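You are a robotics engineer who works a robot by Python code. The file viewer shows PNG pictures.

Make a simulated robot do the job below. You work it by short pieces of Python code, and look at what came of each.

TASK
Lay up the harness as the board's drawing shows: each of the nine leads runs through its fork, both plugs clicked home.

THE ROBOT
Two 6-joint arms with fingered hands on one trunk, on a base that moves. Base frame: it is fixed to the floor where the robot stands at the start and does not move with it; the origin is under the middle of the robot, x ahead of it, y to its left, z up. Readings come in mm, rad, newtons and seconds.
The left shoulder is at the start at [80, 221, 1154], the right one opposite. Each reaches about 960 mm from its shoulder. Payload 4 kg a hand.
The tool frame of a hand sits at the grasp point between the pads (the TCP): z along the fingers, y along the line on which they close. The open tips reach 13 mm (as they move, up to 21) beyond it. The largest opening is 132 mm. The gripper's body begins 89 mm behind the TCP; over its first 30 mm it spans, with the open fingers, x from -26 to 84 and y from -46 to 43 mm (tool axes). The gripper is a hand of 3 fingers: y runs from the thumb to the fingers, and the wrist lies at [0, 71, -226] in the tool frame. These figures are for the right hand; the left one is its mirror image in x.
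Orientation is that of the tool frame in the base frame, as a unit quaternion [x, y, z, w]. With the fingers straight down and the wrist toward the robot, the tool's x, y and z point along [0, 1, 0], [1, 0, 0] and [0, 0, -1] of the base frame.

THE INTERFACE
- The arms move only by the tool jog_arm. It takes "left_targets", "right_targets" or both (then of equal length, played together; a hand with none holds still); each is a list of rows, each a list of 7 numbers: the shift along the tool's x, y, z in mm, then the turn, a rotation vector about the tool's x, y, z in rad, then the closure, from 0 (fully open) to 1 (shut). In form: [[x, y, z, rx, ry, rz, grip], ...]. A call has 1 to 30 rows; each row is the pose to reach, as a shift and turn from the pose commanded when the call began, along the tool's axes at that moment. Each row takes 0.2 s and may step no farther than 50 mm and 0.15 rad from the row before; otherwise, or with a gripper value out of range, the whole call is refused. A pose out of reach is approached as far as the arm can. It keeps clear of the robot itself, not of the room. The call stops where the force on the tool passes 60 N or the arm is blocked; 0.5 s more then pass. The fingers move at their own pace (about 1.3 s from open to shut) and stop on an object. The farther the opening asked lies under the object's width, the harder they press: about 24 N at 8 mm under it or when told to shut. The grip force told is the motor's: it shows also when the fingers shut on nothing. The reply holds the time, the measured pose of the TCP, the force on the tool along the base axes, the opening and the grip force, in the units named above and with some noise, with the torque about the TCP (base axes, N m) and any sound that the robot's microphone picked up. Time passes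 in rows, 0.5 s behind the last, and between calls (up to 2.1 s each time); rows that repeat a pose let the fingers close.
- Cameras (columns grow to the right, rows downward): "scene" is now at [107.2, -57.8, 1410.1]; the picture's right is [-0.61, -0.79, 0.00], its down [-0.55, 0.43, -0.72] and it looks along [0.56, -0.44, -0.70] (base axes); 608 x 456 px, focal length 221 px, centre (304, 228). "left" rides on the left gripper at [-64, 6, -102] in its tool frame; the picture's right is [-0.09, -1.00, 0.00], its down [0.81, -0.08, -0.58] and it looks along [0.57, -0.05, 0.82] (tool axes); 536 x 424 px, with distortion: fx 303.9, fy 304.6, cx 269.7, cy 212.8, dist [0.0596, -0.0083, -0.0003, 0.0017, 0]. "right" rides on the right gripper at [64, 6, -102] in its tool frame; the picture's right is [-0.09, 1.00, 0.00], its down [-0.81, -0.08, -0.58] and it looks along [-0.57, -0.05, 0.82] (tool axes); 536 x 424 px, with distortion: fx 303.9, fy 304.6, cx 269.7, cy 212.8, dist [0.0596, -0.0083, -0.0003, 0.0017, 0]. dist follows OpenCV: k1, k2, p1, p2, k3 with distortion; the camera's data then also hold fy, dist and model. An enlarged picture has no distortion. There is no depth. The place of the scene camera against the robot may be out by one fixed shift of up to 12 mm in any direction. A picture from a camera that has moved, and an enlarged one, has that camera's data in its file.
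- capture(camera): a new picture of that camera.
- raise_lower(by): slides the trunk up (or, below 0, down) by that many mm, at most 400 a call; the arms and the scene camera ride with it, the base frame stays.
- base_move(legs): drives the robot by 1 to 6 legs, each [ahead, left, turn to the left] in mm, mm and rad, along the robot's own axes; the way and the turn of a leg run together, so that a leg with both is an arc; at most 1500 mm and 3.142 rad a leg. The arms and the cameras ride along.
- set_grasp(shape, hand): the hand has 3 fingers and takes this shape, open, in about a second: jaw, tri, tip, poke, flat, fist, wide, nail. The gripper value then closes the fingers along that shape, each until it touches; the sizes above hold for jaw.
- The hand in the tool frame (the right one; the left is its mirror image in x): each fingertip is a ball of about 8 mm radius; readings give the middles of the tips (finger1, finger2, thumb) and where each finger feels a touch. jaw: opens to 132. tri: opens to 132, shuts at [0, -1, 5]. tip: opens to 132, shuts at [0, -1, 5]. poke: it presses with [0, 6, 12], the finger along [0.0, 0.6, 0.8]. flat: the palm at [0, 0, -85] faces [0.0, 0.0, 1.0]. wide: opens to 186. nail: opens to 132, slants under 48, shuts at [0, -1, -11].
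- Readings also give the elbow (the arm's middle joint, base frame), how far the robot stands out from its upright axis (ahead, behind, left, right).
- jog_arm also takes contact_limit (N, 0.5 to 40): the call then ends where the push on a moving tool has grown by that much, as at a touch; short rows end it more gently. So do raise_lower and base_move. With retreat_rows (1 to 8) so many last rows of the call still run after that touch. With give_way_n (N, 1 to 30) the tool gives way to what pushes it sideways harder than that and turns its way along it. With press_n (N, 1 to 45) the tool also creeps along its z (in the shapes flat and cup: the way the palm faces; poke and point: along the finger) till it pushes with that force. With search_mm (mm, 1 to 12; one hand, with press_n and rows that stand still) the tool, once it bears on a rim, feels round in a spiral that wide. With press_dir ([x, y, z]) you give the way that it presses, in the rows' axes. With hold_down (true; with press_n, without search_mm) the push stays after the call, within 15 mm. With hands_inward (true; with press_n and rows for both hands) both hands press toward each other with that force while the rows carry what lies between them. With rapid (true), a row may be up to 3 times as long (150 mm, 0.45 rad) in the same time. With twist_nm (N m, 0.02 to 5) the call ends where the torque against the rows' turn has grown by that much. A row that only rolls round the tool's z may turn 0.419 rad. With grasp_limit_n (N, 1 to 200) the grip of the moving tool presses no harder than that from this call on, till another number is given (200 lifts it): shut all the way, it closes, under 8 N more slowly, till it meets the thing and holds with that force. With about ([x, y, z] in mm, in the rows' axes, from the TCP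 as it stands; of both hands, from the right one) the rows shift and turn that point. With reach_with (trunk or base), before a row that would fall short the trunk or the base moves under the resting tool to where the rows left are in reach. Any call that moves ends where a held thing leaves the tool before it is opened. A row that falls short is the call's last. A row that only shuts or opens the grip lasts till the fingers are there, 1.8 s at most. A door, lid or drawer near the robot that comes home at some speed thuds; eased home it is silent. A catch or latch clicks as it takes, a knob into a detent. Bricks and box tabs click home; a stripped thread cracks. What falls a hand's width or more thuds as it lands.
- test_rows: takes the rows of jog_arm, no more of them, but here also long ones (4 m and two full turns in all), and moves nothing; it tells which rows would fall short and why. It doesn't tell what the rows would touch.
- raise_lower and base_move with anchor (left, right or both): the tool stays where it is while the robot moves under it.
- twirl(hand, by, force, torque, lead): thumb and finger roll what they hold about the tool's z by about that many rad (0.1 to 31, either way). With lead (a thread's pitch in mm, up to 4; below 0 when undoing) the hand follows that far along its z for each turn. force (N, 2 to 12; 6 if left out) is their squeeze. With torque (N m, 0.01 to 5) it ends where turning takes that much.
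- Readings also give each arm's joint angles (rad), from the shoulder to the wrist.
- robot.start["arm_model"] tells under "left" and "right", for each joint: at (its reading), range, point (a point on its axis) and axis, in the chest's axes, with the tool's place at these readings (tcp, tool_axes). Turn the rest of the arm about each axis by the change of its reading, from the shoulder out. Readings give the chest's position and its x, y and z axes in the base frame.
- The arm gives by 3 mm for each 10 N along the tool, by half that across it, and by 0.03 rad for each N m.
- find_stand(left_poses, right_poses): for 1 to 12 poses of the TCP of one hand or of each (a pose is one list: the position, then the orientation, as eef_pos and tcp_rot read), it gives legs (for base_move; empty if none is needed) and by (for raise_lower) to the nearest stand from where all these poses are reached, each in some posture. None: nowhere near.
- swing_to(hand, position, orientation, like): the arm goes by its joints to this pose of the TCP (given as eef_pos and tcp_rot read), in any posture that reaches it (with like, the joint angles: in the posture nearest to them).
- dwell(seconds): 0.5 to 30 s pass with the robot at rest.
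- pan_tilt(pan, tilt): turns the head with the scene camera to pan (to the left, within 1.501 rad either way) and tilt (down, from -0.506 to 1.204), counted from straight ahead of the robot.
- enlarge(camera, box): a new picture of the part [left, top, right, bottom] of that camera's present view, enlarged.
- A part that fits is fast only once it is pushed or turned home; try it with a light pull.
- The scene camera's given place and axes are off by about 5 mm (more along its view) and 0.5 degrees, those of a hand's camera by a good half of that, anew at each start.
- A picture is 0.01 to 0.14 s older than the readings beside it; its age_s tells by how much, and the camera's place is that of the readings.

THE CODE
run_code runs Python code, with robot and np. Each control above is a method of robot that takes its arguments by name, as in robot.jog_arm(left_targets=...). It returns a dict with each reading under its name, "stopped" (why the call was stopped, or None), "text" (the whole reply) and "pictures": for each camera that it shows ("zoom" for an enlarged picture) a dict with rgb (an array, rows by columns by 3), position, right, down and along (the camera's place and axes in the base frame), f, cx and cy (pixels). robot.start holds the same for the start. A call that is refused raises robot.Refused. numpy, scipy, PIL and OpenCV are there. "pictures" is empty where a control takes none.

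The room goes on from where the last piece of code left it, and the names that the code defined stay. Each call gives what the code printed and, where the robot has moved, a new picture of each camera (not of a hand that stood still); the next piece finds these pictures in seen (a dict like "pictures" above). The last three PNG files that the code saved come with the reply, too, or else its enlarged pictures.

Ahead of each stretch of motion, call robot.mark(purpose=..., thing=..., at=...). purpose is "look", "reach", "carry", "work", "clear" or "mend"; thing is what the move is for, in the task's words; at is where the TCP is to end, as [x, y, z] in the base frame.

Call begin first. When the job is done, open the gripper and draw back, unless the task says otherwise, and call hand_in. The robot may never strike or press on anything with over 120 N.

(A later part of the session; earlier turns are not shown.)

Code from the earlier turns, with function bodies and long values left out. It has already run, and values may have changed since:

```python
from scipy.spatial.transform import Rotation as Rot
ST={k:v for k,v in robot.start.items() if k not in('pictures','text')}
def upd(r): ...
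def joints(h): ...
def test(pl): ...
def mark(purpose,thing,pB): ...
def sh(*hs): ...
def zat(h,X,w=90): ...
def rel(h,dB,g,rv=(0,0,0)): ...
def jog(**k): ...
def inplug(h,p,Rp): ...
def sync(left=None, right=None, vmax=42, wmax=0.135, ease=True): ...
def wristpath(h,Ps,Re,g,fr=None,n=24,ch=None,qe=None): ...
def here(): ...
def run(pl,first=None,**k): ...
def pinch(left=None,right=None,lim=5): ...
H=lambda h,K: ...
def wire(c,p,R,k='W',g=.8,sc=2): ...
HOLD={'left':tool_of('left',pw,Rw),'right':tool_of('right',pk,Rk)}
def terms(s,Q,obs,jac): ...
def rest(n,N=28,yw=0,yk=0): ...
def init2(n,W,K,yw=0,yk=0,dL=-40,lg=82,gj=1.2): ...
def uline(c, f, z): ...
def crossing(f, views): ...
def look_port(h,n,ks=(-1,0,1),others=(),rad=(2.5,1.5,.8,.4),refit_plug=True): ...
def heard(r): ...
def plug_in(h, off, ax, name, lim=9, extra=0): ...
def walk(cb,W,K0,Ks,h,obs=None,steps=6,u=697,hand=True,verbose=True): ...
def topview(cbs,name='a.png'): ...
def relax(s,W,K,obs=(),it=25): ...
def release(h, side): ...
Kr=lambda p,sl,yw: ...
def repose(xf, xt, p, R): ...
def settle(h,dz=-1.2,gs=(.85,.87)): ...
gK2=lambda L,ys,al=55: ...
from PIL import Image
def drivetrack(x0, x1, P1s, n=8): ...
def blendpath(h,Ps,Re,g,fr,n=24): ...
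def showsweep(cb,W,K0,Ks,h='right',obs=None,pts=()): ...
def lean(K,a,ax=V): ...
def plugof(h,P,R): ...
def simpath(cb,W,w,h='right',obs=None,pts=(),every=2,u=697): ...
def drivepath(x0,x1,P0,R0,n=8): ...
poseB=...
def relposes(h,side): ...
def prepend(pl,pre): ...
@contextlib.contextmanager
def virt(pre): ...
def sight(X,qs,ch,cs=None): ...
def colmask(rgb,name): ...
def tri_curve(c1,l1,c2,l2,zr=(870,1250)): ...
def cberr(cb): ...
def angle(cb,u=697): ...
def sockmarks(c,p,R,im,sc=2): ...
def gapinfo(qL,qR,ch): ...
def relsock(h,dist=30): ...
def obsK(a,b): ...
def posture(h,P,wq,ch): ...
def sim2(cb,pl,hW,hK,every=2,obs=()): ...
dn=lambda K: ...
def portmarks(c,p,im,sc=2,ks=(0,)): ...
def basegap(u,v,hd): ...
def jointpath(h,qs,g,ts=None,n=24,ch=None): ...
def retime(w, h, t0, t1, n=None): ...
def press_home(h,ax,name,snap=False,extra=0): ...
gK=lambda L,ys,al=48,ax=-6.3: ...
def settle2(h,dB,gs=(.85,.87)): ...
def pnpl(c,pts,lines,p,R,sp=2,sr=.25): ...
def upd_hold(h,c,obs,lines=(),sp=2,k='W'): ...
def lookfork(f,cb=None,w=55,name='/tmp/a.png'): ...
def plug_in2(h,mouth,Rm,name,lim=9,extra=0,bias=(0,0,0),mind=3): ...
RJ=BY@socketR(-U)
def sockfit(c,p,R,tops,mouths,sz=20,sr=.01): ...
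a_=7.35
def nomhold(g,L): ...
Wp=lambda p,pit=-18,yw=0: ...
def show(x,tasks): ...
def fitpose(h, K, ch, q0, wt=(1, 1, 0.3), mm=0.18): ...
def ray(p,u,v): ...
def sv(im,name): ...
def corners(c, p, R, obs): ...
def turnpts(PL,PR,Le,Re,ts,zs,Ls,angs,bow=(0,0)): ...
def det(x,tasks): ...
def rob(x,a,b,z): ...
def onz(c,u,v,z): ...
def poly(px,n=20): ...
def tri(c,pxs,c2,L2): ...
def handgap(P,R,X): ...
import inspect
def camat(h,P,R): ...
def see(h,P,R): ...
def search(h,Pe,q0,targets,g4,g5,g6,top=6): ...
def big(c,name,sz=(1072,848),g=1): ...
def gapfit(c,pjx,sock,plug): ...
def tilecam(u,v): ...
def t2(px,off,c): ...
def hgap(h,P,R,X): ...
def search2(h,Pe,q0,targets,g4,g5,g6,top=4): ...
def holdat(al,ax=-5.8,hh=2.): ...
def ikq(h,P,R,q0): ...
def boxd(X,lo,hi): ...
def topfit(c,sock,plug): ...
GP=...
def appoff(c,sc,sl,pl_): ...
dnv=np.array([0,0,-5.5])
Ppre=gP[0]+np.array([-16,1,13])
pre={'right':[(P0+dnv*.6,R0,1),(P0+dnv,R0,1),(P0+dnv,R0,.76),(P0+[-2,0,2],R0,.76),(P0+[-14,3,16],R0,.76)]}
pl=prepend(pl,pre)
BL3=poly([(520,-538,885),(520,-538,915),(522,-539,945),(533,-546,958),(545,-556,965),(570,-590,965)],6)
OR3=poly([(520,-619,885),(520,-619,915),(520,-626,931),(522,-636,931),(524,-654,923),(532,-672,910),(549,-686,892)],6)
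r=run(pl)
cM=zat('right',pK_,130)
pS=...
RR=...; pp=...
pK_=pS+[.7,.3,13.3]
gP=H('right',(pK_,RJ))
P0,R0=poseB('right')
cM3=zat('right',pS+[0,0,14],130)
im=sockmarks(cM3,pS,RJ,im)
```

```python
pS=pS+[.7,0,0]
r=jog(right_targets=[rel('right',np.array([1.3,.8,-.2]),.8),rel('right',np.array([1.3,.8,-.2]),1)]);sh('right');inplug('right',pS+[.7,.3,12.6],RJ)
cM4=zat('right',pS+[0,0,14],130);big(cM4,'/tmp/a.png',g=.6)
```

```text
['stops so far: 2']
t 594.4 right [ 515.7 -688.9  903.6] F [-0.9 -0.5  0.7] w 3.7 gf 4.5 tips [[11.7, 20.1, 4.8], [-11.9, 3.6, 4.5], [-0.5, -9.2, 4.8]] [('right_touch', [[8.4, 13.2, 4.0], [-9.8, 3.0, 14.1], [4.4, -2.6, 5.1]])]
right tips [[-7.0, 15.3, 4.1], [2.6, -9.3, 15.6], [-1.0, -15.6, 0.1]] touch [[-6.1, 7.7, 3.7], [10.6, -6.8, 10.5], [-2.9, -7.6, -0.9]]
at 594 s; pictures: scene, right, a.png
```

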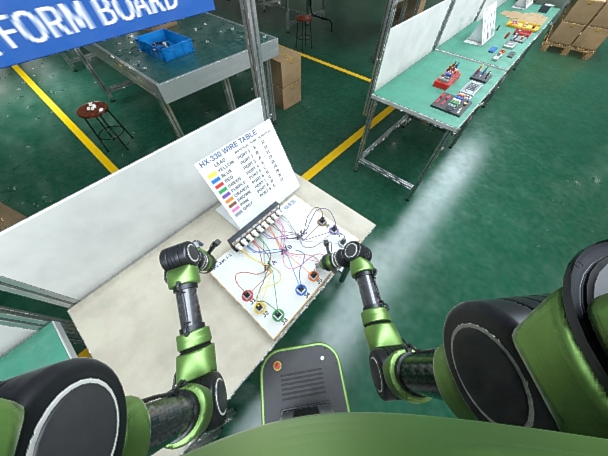

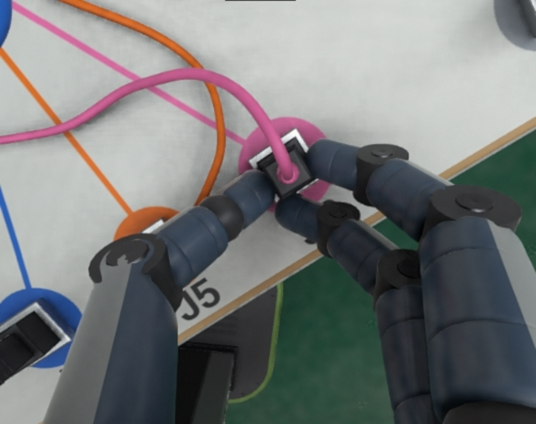

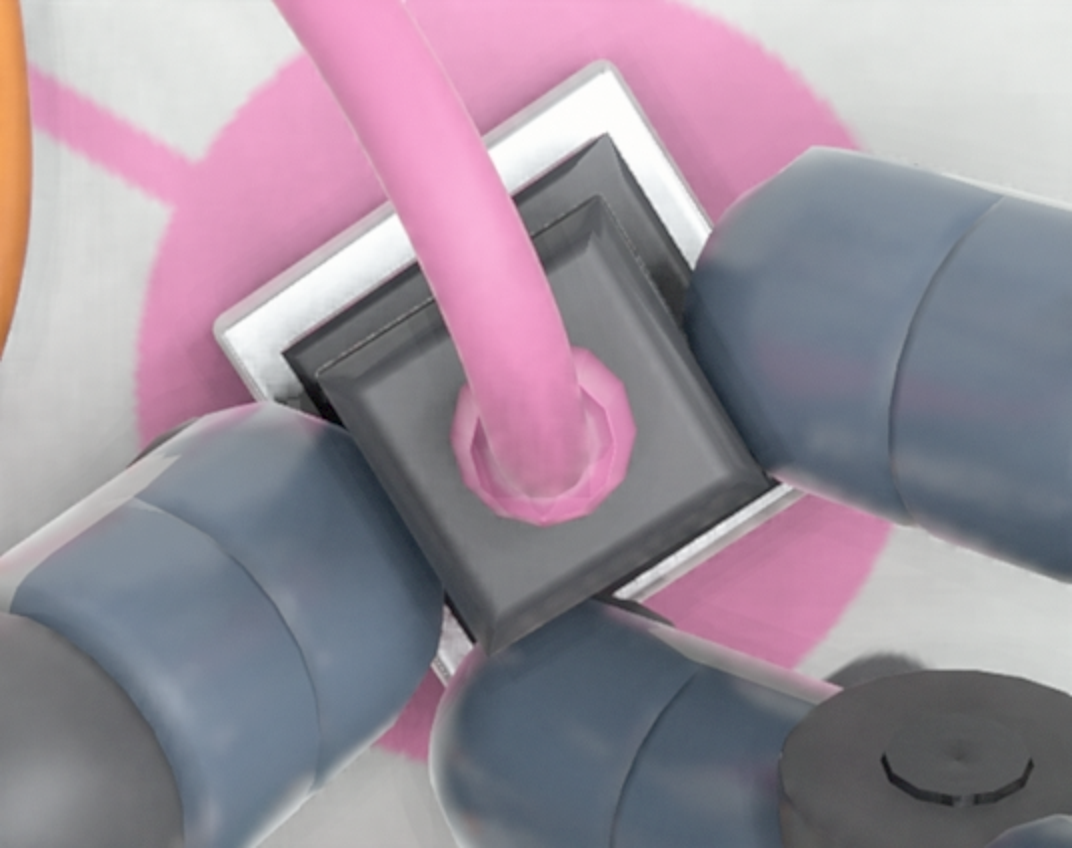

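```python
r=jog(right_targets=[rel('right',np.array([-1.2,0,.3]),1)]*2);sh('right');inplug('right',pS+[.4,.2,12.6],RJ)
cM4=zat('right',pS+[0,0,14],130);big(cM4,'/tmp/a.png',g=.6)
```

```text
['stops so far: 2']
t 595.2 right [ 515.3 -687.   903.9] F [ 1.8 -0.2  0.2] w 2.1 gf 11.0 tips [[11.7, 19.2, 4.9], [-12.1, -0.4, 3.9], [0.3, -5.9, 2.9]] [('right_touch', [[9.0, 13.6, 4.6], None, [-1.0, -0.9, 3.8]])]
right tips [[-7.1, 12.6, 3.7], [2.0, -15.0, 14.2], [-3.5, -14.7, 1.7]] touch [[-6.1, 6.5, 3.3], None, [-2.4, -10.7, 4.9]]
at 595 s; pictures: scene, a.png
```

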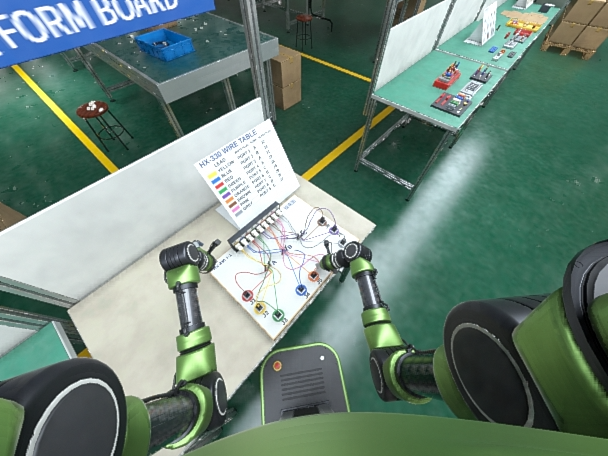

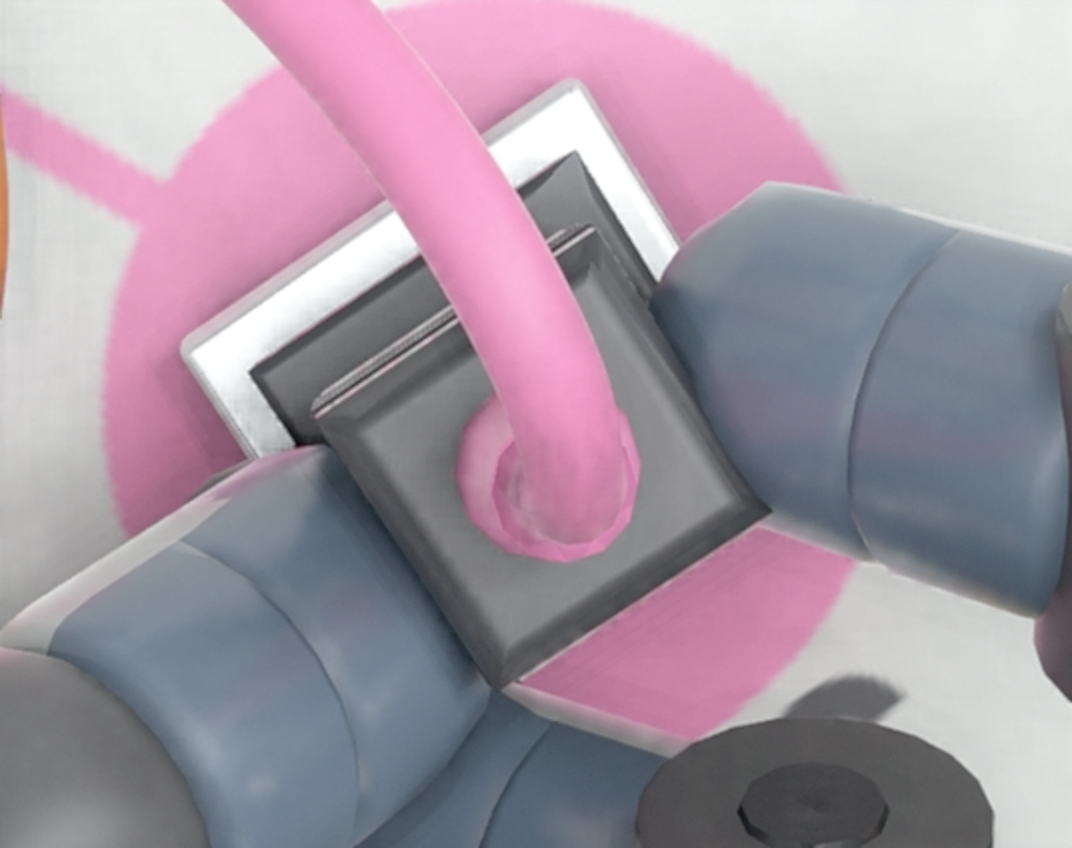

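```python
P1=poseB('right')[0];mark('work',"press the pink lead's black plug home in J6",P1-[0,0,3])
r=jog(right_targets=[rel('right',np.array([.4,.4,-x]),1) for x in np.linspace(2.5,12.5,5)],contact_limit=26);sh('right');print('went',(poseB('right')[0]-P1).round(1),heard(r))
Fp=ST['right_contact_force'][2];cM5=zat('right',pS+[0,0,14],130);big(cM5,'/tmp/b.png',g=.6)
back=Fp*.55+5.0;print(back)
P2=poseB('right')[0];mark('work',"pink lead's black plug in J6, light pull",P2+[0,0,3])
r=jog(right_targets=[rel('right',np.array([0,0,back])*f_,1) for f_ in(.4,.75,.92,1,1,1)]);sh('right');print((poseB('right')[0]-P2).round(1),heard(r),[l for l in r['text'].split('\n') if 'right_mean' in l])
cM6=zat('right',pS+[0,0,14],130);big(cM6,'/tmp/a.png',g=.6)
```

```text
['stops so far: 2']
t 596.6 right [ 516.5 -687.9  898.8] F [ 0.2  1.1 15.4] w 4.5 gf 24.3 tips [[11.7, 19.2, 4.9], [-12.8, -0.6, 3.2], [0.0, -4.6, 1.3]] [('right_touch', [[9.0, 15.9, 4.1], None, [0.1, 0.3, 3.0]])]
went [ 1.1 -0.9 -5.1] []
13.47
['stops so far: 2']
t 597.9 right [ 514.7 -687.4  902. ] F [ 1.4 -1.1 -1.8] w 4.0 gf 23.9 tips [[11.7, 19.2, 4.9], [-12.8, -0.6, 3.2], [-0.4, -4.2, 2.4]] [('right_touch', [[8.6, 15.5, 4.2], None, [-1.0, 0.3, 3.1]])]
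[-1.7  0.5  3.2] [] ['right_mean force: [1.49, -2.49, -1.86]']
at 598 s; pictures: scene, b.png, a.png
```

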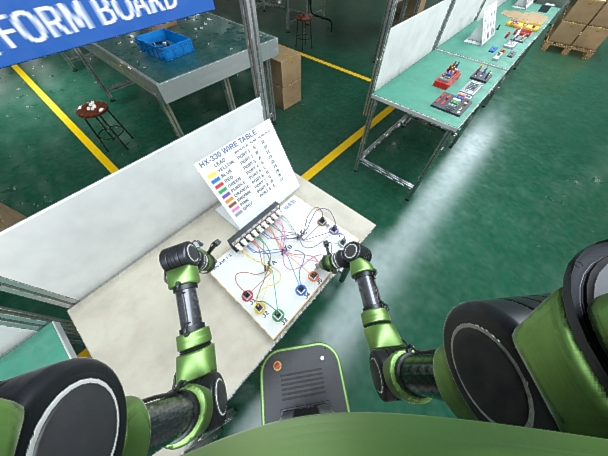

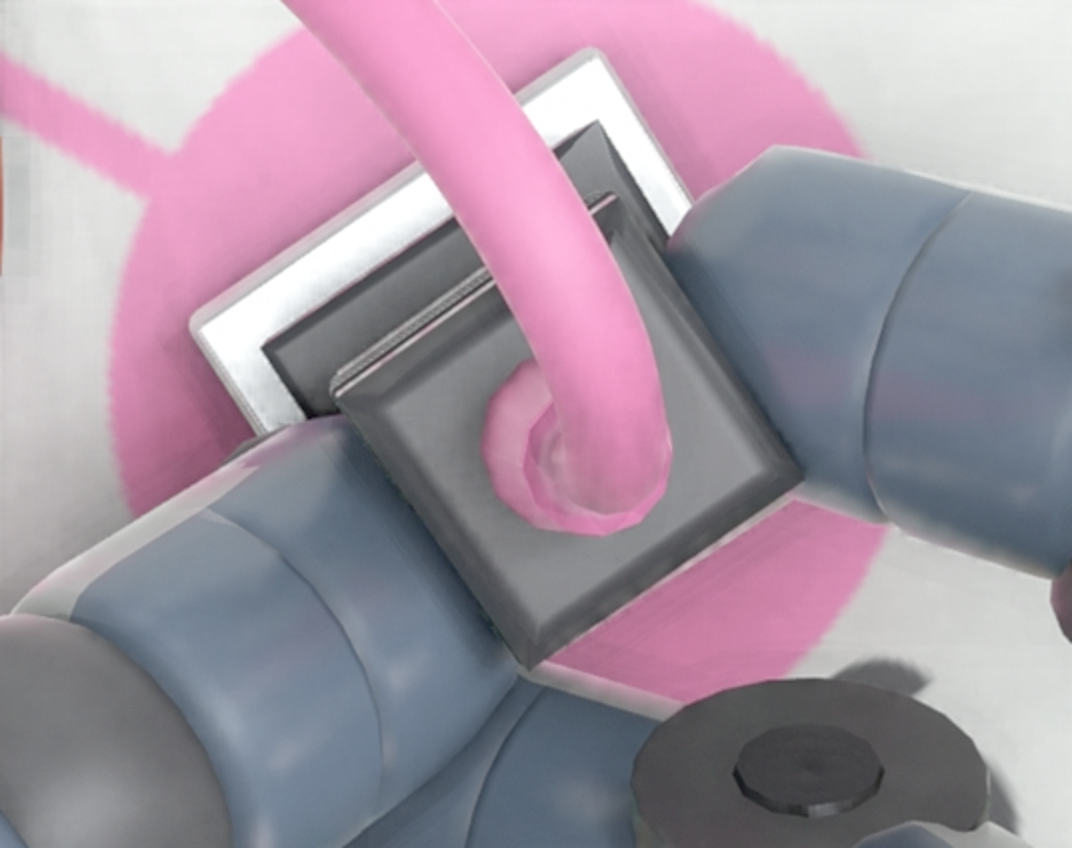

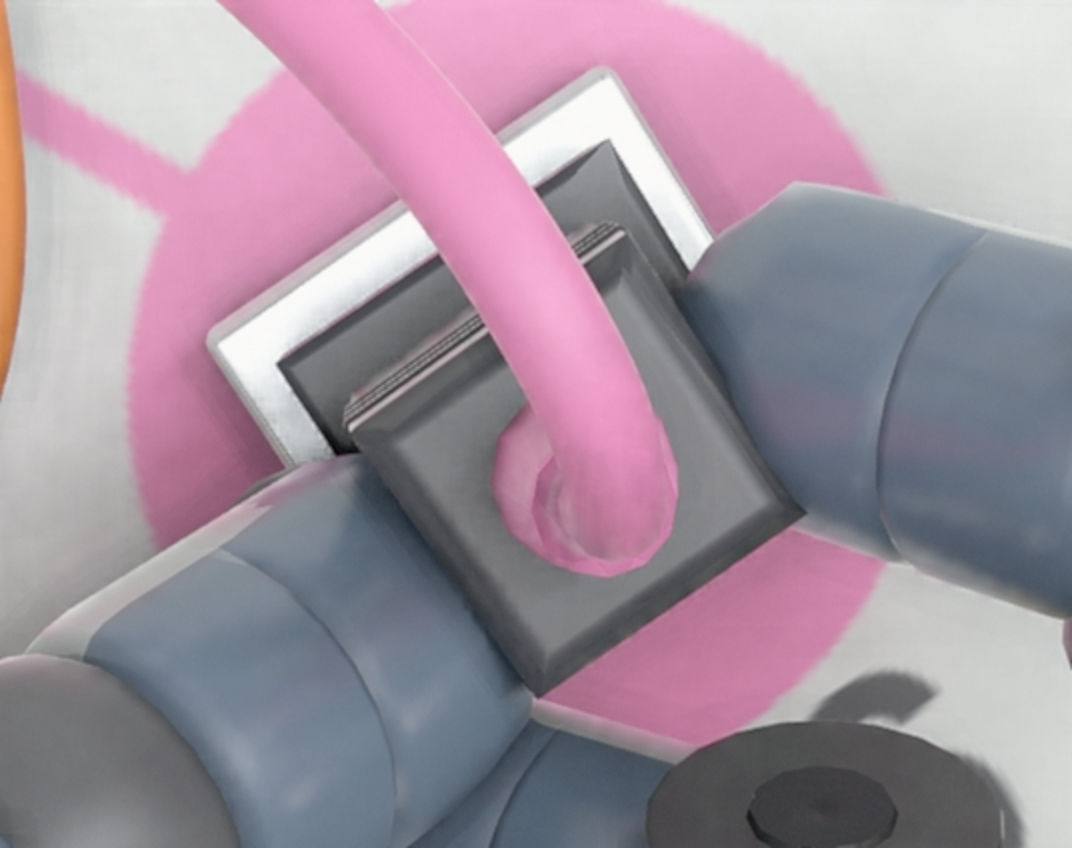

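```python
P3=poseB('right')[0]
r=jog(right_targets=[rel('right',np.array([.2,-.4,3.])*f_,1) for f_ in(.6,1,1,1)]);sh('right');print((poseB('right')[0]-P3).round(1),heard(r),[l for l in r['text'].split('\n') if 'right_mean' in l])
cM7=zat('right',pS+[0,0,14],130);big(cM7,'/tmp/a.png',g=.6)
```

```text
['stops so far: 2']
t 598.8 right [ 515.5 -687.7  905.9] F [ 1.1 -1.  -1.8] w 3.7 gf 23.9 tips [[11.7, 19.2, 4.9], [-12.8, -0.6, 3.2], [-0.4, -4.2, 2.4]] [('right_touch', [[9.4, 15.4, 3.8], None, [-1.2, -0.2, 3.2]])]
[ 0.8 -0.3  3.9] [] ['right_mean force: [1.05, -1.52, -2.46]']
at 599 s; pictures: scene, right, a.png
```

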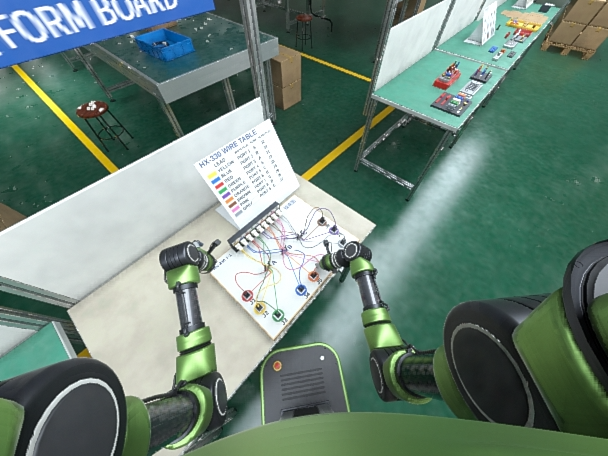

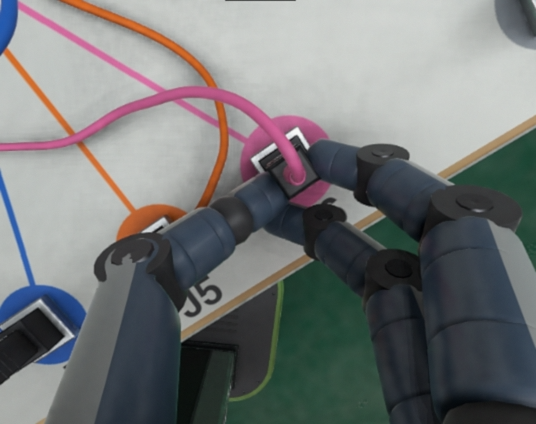

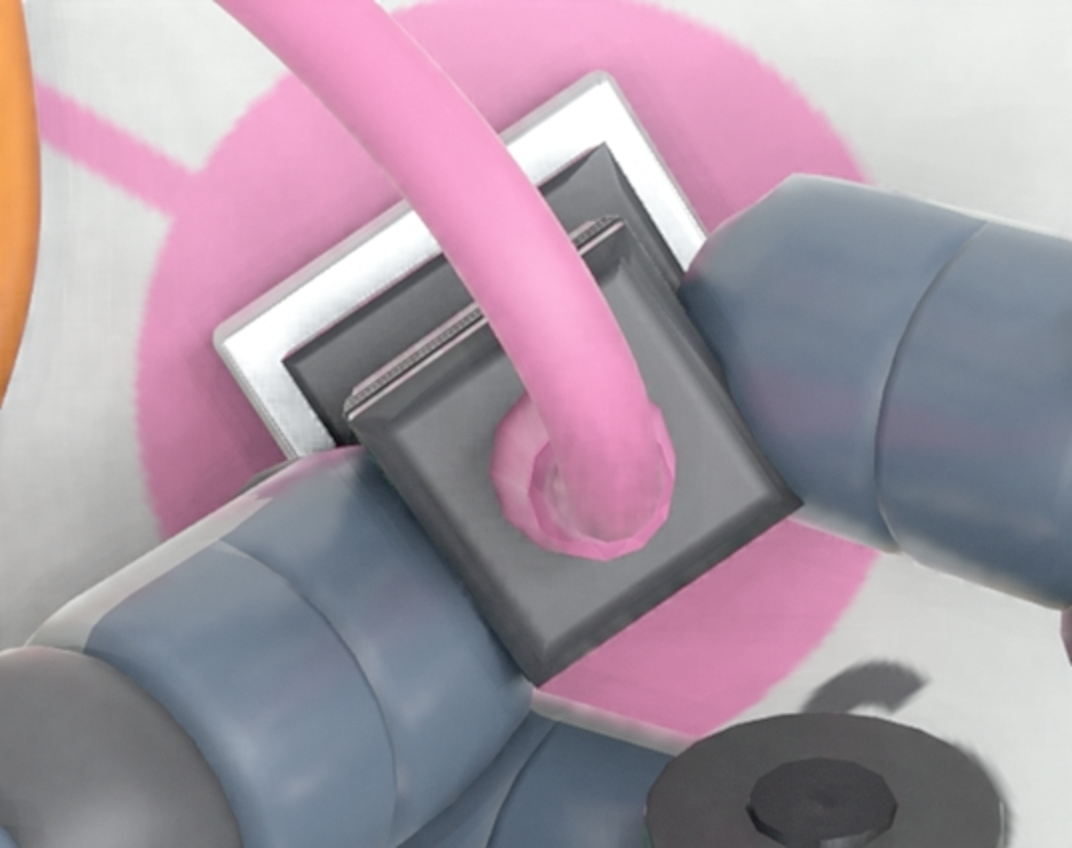

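```python
P3=poseB('right')[0];mark('mend',"pink lead's black plug, freed by the pull, lifted clear of J6",P3+[0,0,7])
r=jog(right_targets=[rel('right',np.array([.2,-.3,x]),1) for x in(3.5,7)]);sh('right');print((poseB('right')[0]-P3).round(1),heard(r))
cM8=zat('right',pS+[0,0,16],130);big(cM8,'/tmp/a.png',g=.6)
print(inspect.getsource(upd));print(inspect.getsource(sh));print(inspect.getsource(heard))
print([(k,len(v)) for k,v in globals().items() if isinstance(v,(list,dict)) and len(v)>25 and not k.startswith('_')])
```

```text
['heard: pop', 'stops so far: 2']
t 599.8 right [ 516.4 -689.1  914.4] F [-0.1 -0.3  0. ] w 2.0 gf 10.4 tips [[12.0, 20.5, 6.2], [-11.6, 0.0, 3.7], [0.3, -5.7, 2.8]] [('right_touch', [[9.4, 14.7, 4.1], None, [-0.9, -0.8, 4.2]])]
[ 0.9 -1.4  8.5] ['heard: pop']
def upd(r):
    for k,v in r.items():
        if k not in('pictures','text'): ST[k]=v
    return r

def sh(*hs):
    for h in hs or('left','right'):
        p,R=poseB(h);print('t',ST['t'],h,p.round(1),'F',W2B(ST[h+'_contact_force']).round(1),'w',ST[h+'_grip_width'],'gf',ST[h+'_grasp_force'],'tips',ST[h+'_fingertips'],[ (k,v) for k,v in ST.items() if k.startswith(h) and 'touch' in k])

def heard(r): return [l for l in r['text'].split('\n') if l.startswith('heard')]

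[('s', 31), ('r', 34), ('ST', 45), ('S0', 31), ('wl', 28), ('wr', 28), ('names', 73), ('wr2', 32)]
at 600 s; pictures: scene, right, a.png
```

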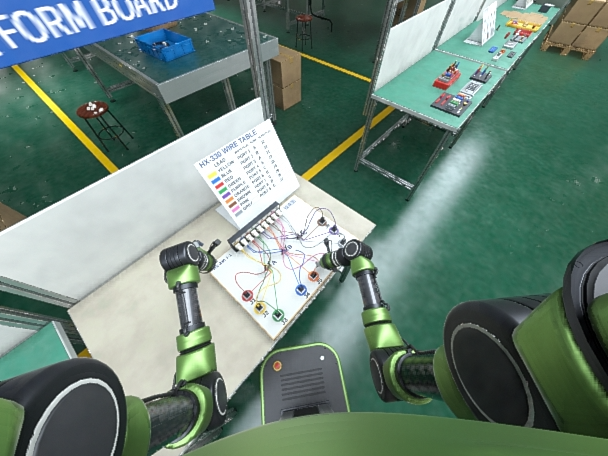

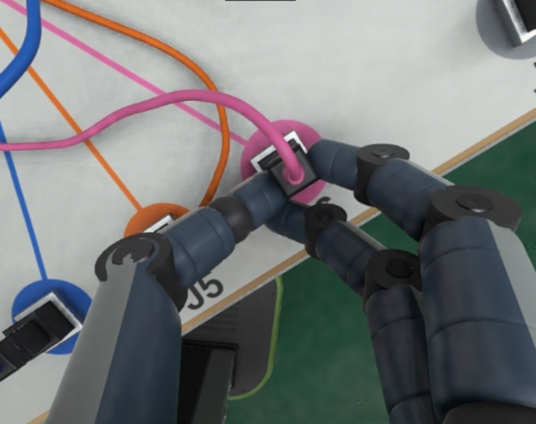

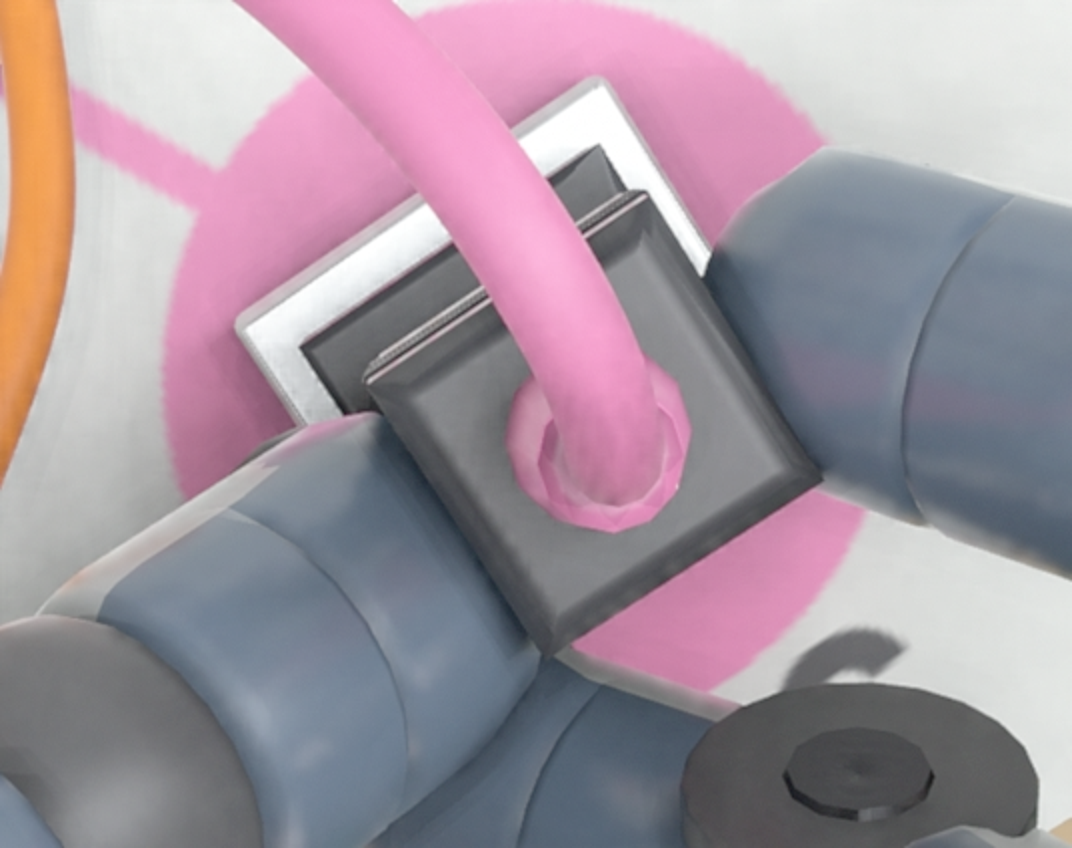

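```python
def s2(a,b): return [((0,-10.5,-10.5),a),((0,10.5,-10.5),b)]
def t4(a,b,c,d_): return [((-9.6,-a_,-a_),a),((-9.6,a_,-a_),b),((-9.6,a_,a_),c),((-9.6,-a_,a_),d_)]
appoff(cM5,s2((262,348),(599,121)),[],t4((337,398),(616,197),(806,477),(529,671)))
appoff(cM7,s2((282,360),(606,143)),[],t4((350,421),(624,224),(803,503),(538,688)))
appoff(cM8,s2((300,348),(599,144)),[],t4((368,387),(648,193),(823,482),(549,658)))
```

```text
rms 0.03
rms 0.03
[ 520.  -698.1  884.5] [ 0.23  0.12 14.03]
rms 0.00
rms 0.09
[ 519.5 -698.2  885.2] [ 0.05  0.44 17.1 ]
rms 0.06
rms 0.11
[ 519.9 -698.4  883.9] [ 0.85 -0.64 27.39]
at 600 s; pictures: none, as the robot has not moved
```

```python
P0,R0=poseB('right');mark('work',"pink lead's black plug into J6",P0-[0,0,15])
r=jog(right_targets=[rel('right',np.array([-.7,.9,-x]),1) for x in(2.5,5.5,8.2,10.8,13.4,16,18)],contact_limit=9);sh('right')
dz=P0[2]-poseB('right')[0][2];print('down %.1f'%dz,heard(r))
if dz>7.5:
    P1=poseB('right')[0]
    r=jog(right_targets=[rel('right',np.array([0,0,-x]),1) for x in np.linspace(2.5,15.5,6)],contact_limit=26);sh('right');print('went',(poseB('right')[0]-P1).round(1),heard(r))
    inplug('right',pS+[0,0,11.6],RJ)
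cN=zat('right',pS+[0,0,14],130);big(cN,'/tmp/a.png',g=.6)
```

```text
['stops so far: 2', "stopped in row 7 (right hand): the force on the tool changed by as much as was asked; the commanded pose now lies on the row's line, as far along as the tool got"]
t 601.9 right [ 516.4 -686.9  904.9] F [0.8 0.8 1.1] w 2.4 gf 24.5 tips [[12.0, 20.5, 6.2], [-11.8, -0.7, 3.3], [0.7, -3.8, 2.5]] [('right_touch', [[9.1, 16.3, 4.2], None, [-0.8, -0.2, 3.1]])]
down 9.5 []
['heard: snap', 'stops so far: 2']
t 603.4 right [ 515.  -686.   898.6] F [ 1.6  2.  19.6] w 3.9 gf 24.3 tips [[12.1, 20.4, 5.1], [-11.8, -0.7, 3.3], [-0.1, -1.6, 0.5]] [('right_touch', [[9.1, 15.4, 4.0], None, [-0.3, 0.9, 2.2]])]
went [-1.3  0.9 -6.3] ['heard: snap']
right tips [[-3.2, 12.7, 3.8], [5.8, -16.3, 13.8], [-1.4, -12.8, 4.8]] touch [[-2.8, 6.8, 4.2], None, [0.1, -10.3, 5.5]]
at 603 s; pictures: scene, right, a.png
```

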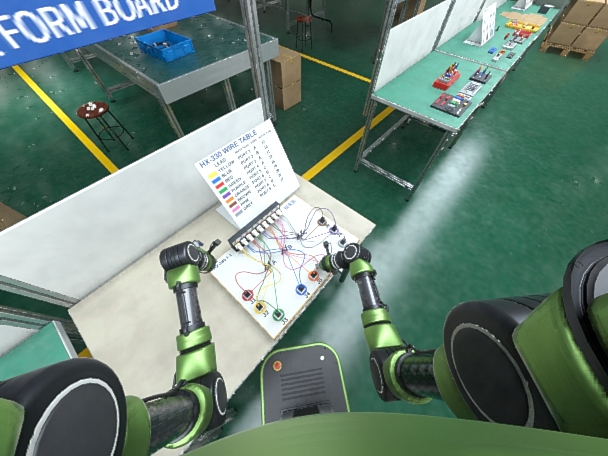

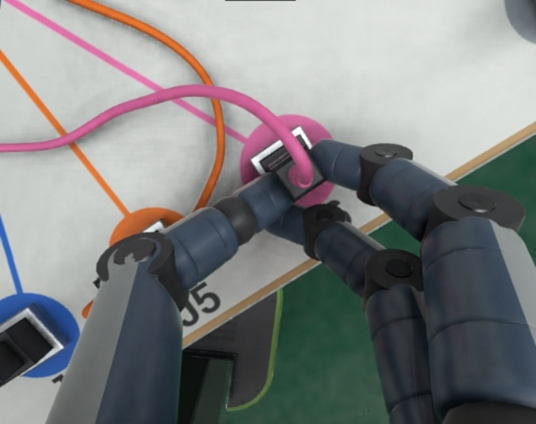

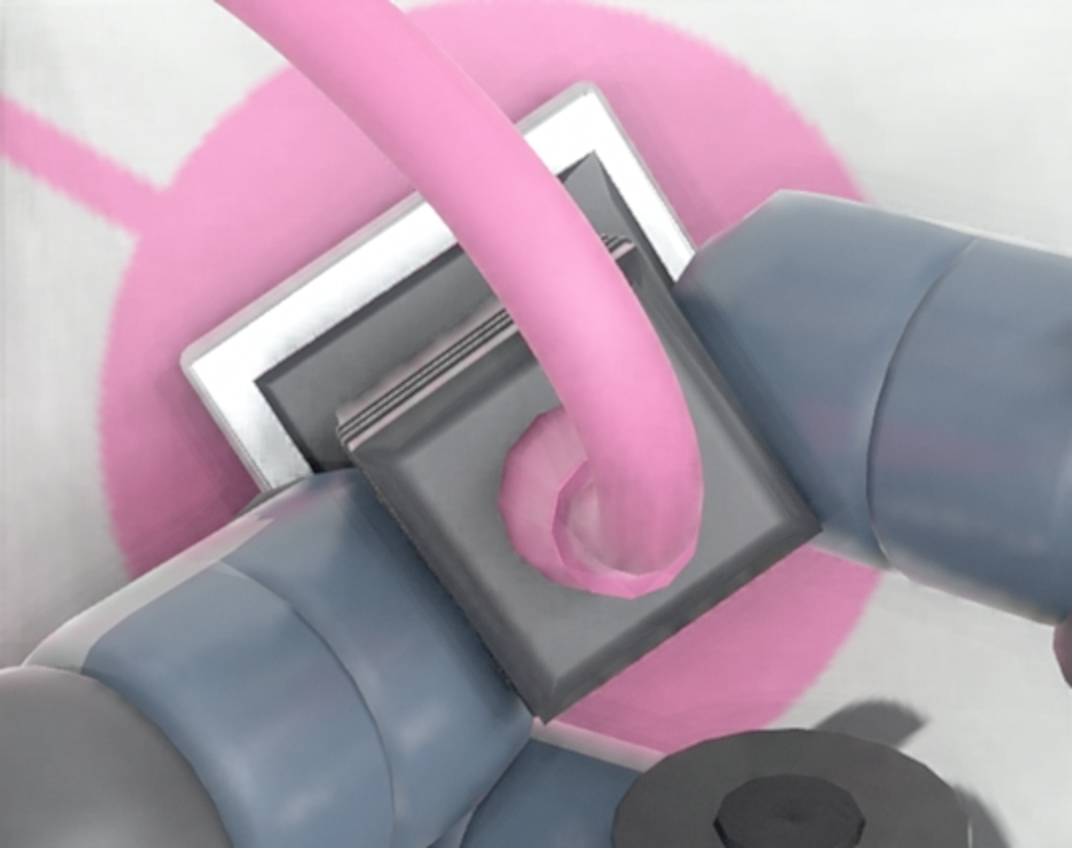

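```python
P2=poseB('right')[0];mark('work',"pink lead's black plug in J6, light pull",P2+[0,0,3])
r=jog(right_targets=[rel('right',np.array([.4,0,16.2])*f_,1) for f_ in(.4,.75,.92,1,1,1)]);sh('right');print((poseB('right')[0]-P2).round(1),heard(r),[l for l in r['text'].split('\n') if 'right_mean' in l])
cN2=zat('right',pS+[0,0,14],130);big(cN2,'/tmp/a.png',g=.6)
```

```text
['stops so far: 2']
t 604.7 right [ 516.3 -687.2  904.4] F [ 1.3  2.2 -9. ] w 2.6 gf 24.2 tips [[11.2, 20.1, 6.4], [-11.6, -1.7, 3.1], [-0.5, -3.0, 1.9]] [('right_touch', [[8.7, 15.6, 5.8], None, [-1.5, -0.3, 3.2]])]
[ 1.3 -1.2  5.8] [] ['right_mean force: [1.85, 0.68, -8.38]']
at 605 s; pictures: scene, right, a.png
```

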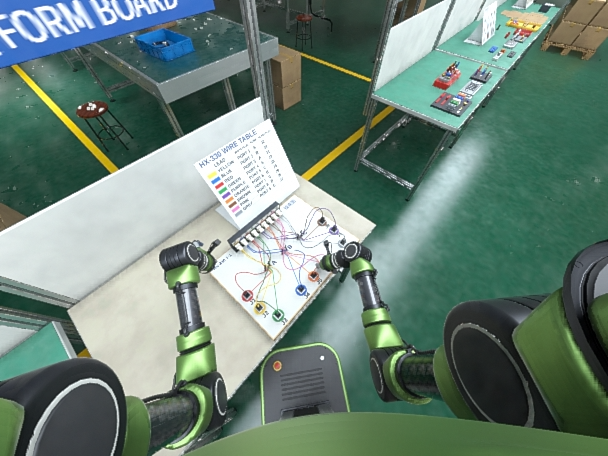

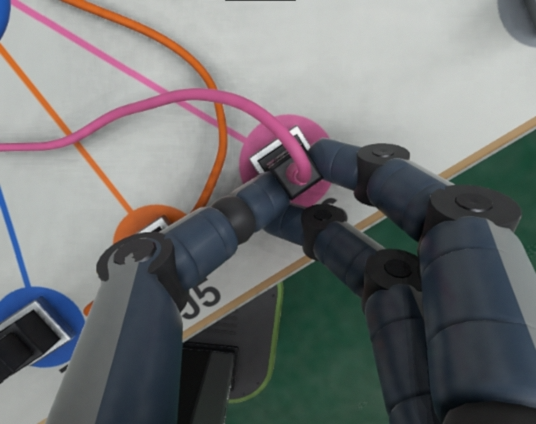

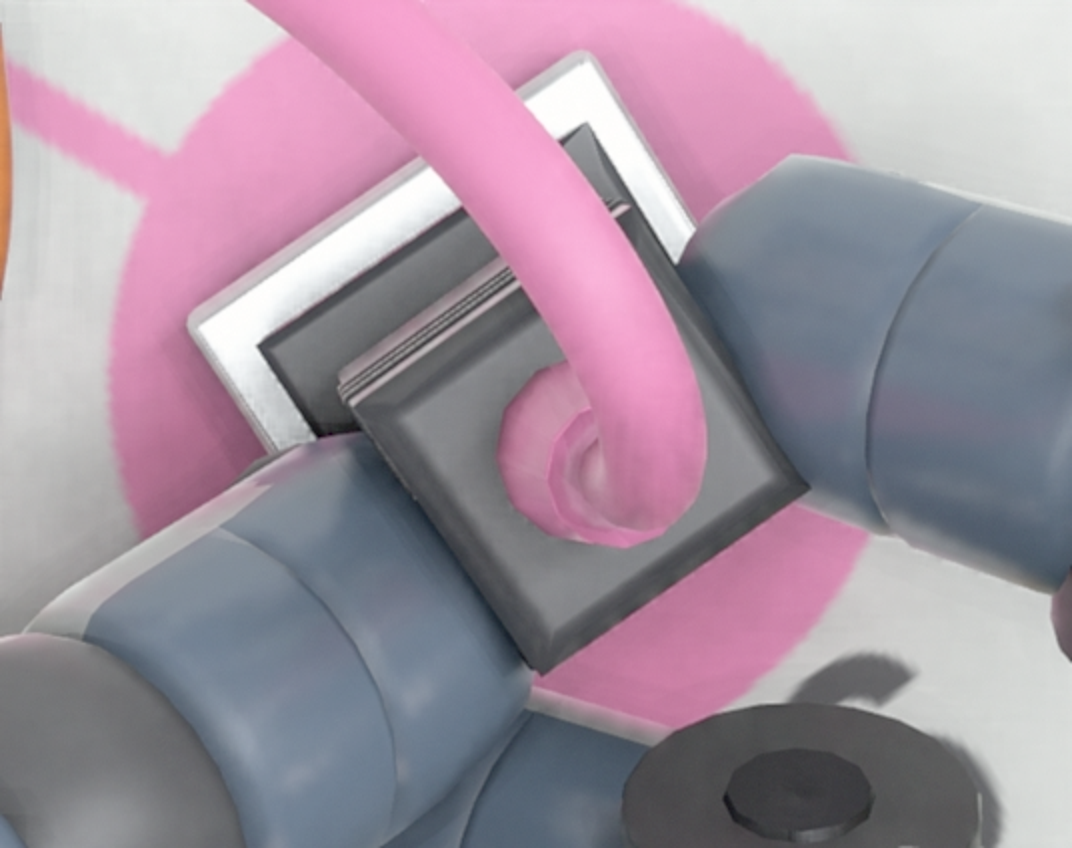

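```python
appoff(cN,s2((254,381),(595,151)),[],t4((352,453),(636,246),(823,529),(545,722)))
appoff(cN2,s2((258,346),(587,123)),[],t4((353,409),(630,207),(810,487),(541,675)))
cN2b=zat('right',pS+[0,0,14],130)
c=zat('scene',pS+[0,0,8],37);big(c,'/tmp/a.png',(1216,912),.5)
c=zat('scene',np.array([520,-538,893.]),37);big(c,'/tmp/b.png',(1216,912),.5)
c=zat('right',np.array([520,-538,895.]),100);big(c,'/tmp/c.png',g=.5)
```

```text
rms 0.02
rms 0.07
[ 519.  -697.3  885.3] [-1.1   0.1  13.52]
rms 0.05
rms 0.09
[ 520.7 -697.6  885.5] [-0.66 -0.51 15.71]
at 605 s; pictures: a.png, b.png, c.png
```

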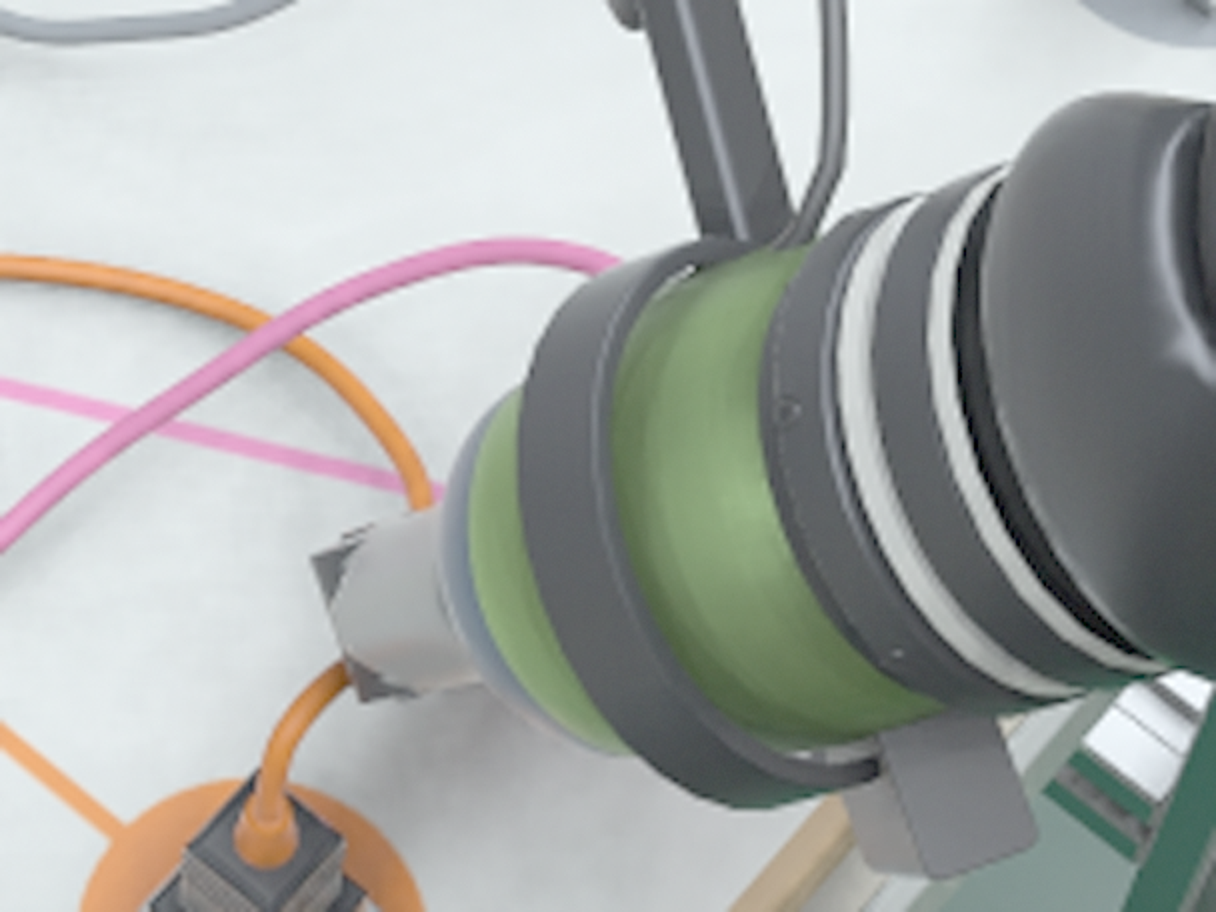

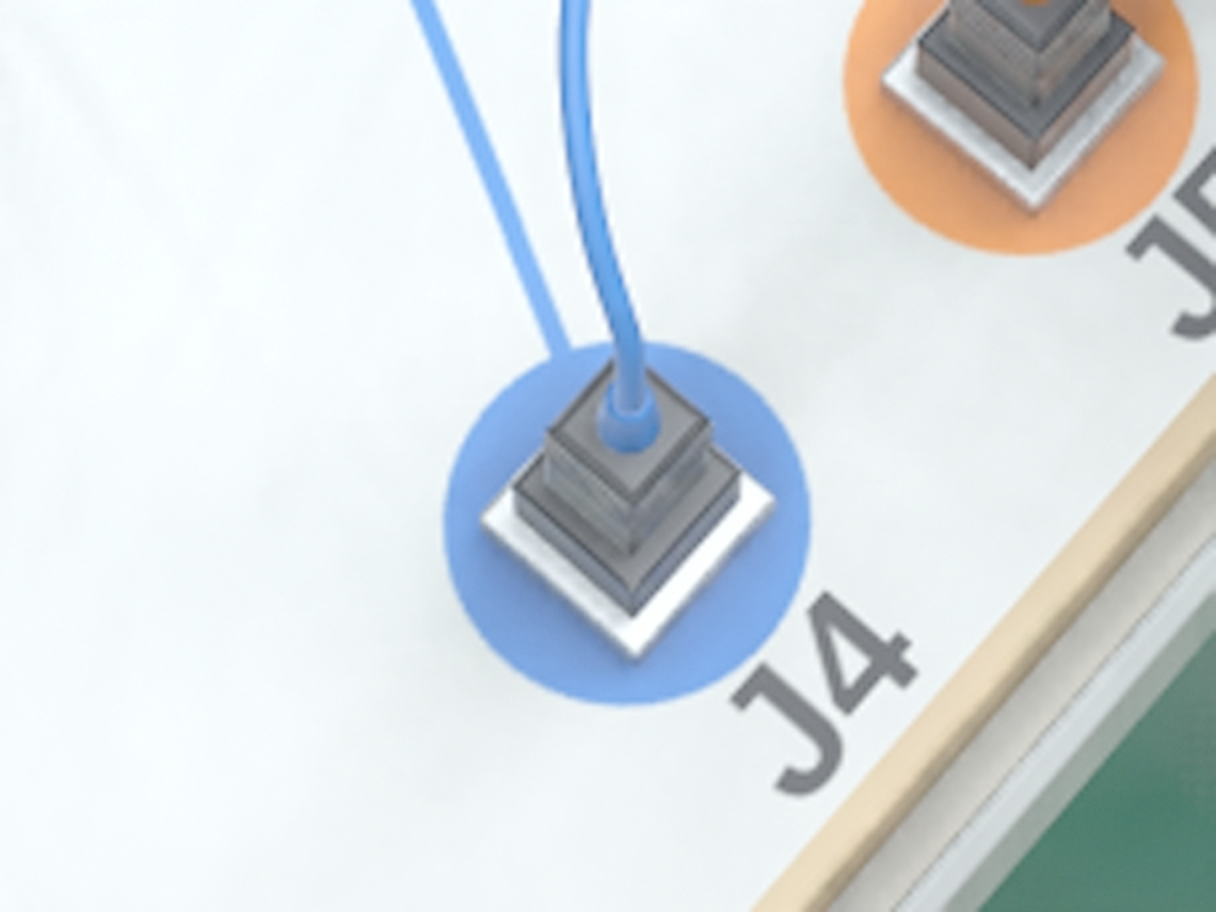

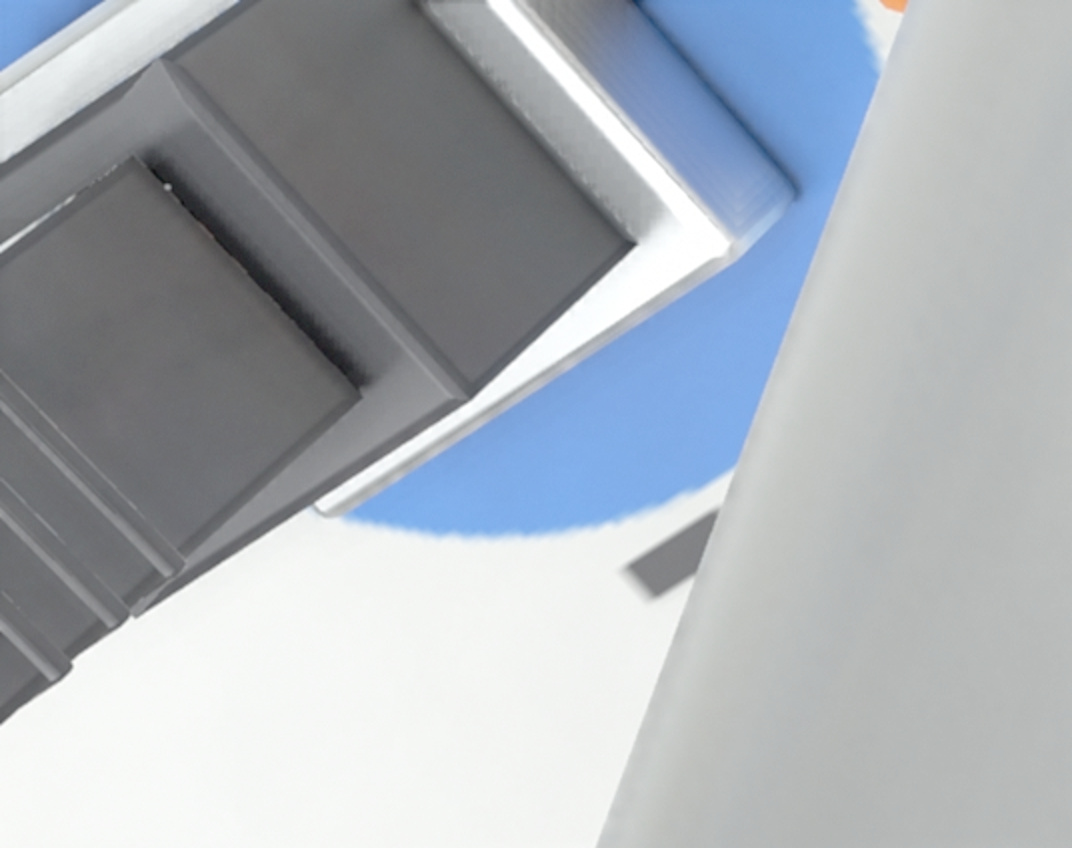

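```python
P3=poseB('right')[0]
r=jog(right_targets=[rel('right',np.array([0,0,-2.]),1)]*3);sh('right');print((poseB('right')[0]-P3).round(1),heard(r),[l for l in r['text'].split('\n') if 'right_mean' in l])
cN3=zat('right',pS+[0,0,14],130);big(cN3,'/tmp/a.png',g=.6)
```

```text
['stops so far: 2']
t 605.4 right [ 516.4 -687.3  904.2] F [ 1.4  3.2 -3.5] w 2.6 gf 23.7 tips [[11.2, 20.1, 6.4], [-11.6, -1.7, 3.1], [-0.5, -3.0, 1.9]] [('right_touch', [[8.4, 15.8, 3.9], None, [-0.9, -0.1, 3.0]])]
[ 0.  -0.1 -0.2] [] ['right_mean force: [2.14, 1.96, -4.74]']
at 605 s; pictures: scene, a.png
```

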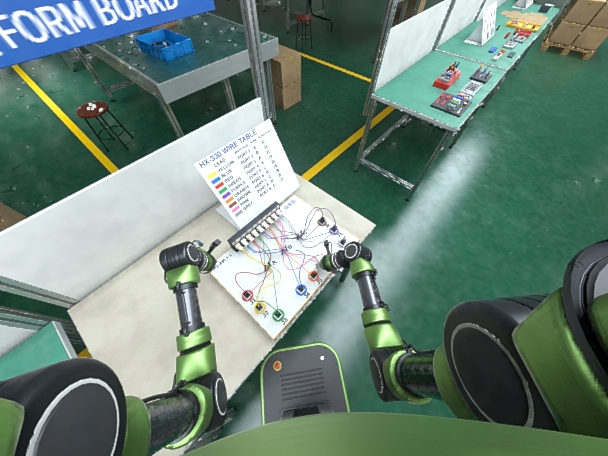

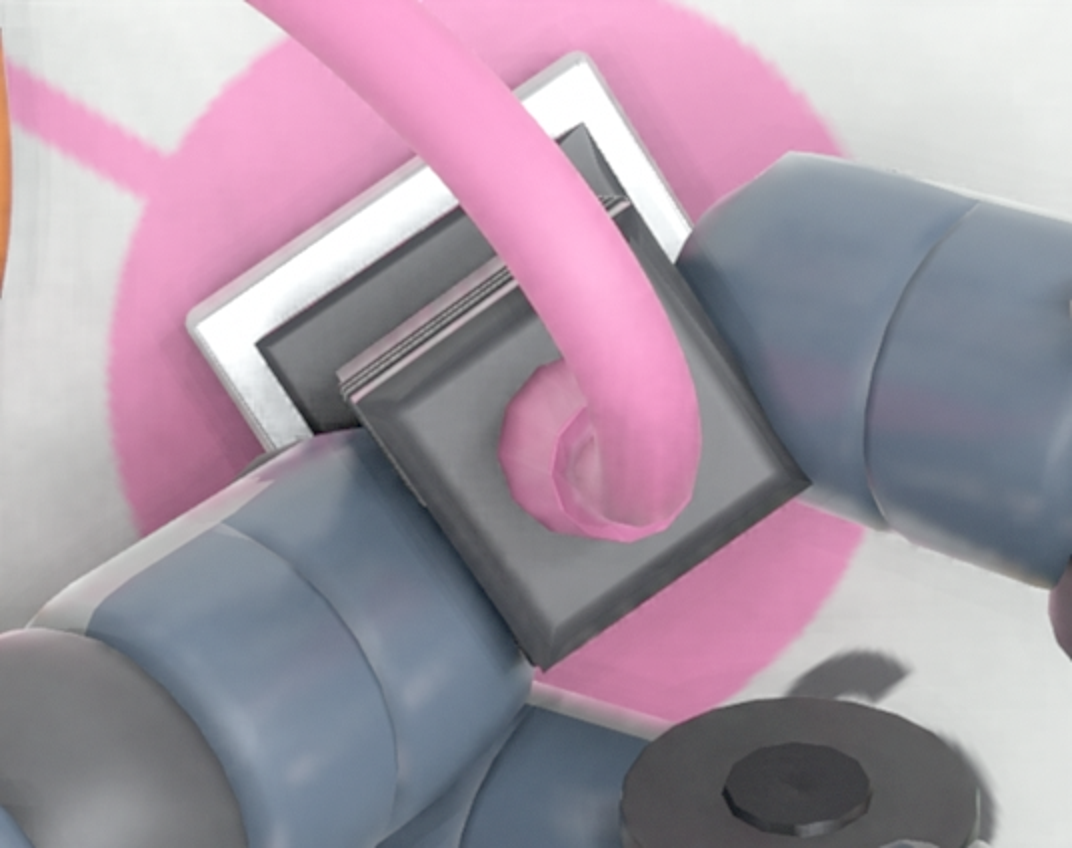

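```python
P3=poseB('right')[0];mark('work',"pink lead's black plug in J6, slacken the pinch to check the latch",P3)
r=jog(right_targets=[rel('right',np.array([.3,.3,-2.2]),1),rel('right',np.array([.3,.3,-2.2]),.8)]);sh('right');print((poseB('right')[0]-P3).round(1),heard(r))
cN4=zat('right',pS+[0,0,14],130);big(cN4,'/tmp/a.png',g=.6)
cB4=zat('right',np.array([520,-538,897.]),130);big(cB4,'/tmp/c.png',g=.5)
```

```text
['stops so far: 2']
t 607.0 right [ 516.3 -688.1  901.7] F [-0.2 -1.1  0. ] w 30.9 gf 0.0 tips [[12.0, 22.0, 4.5], [-12.2, 20.4, 5.7], [0.0, -25.8, 4.0]] []
[-0.1 -0.8 -2.5] []
at 607 s; pictures: scene, right, a.png, c.png
```

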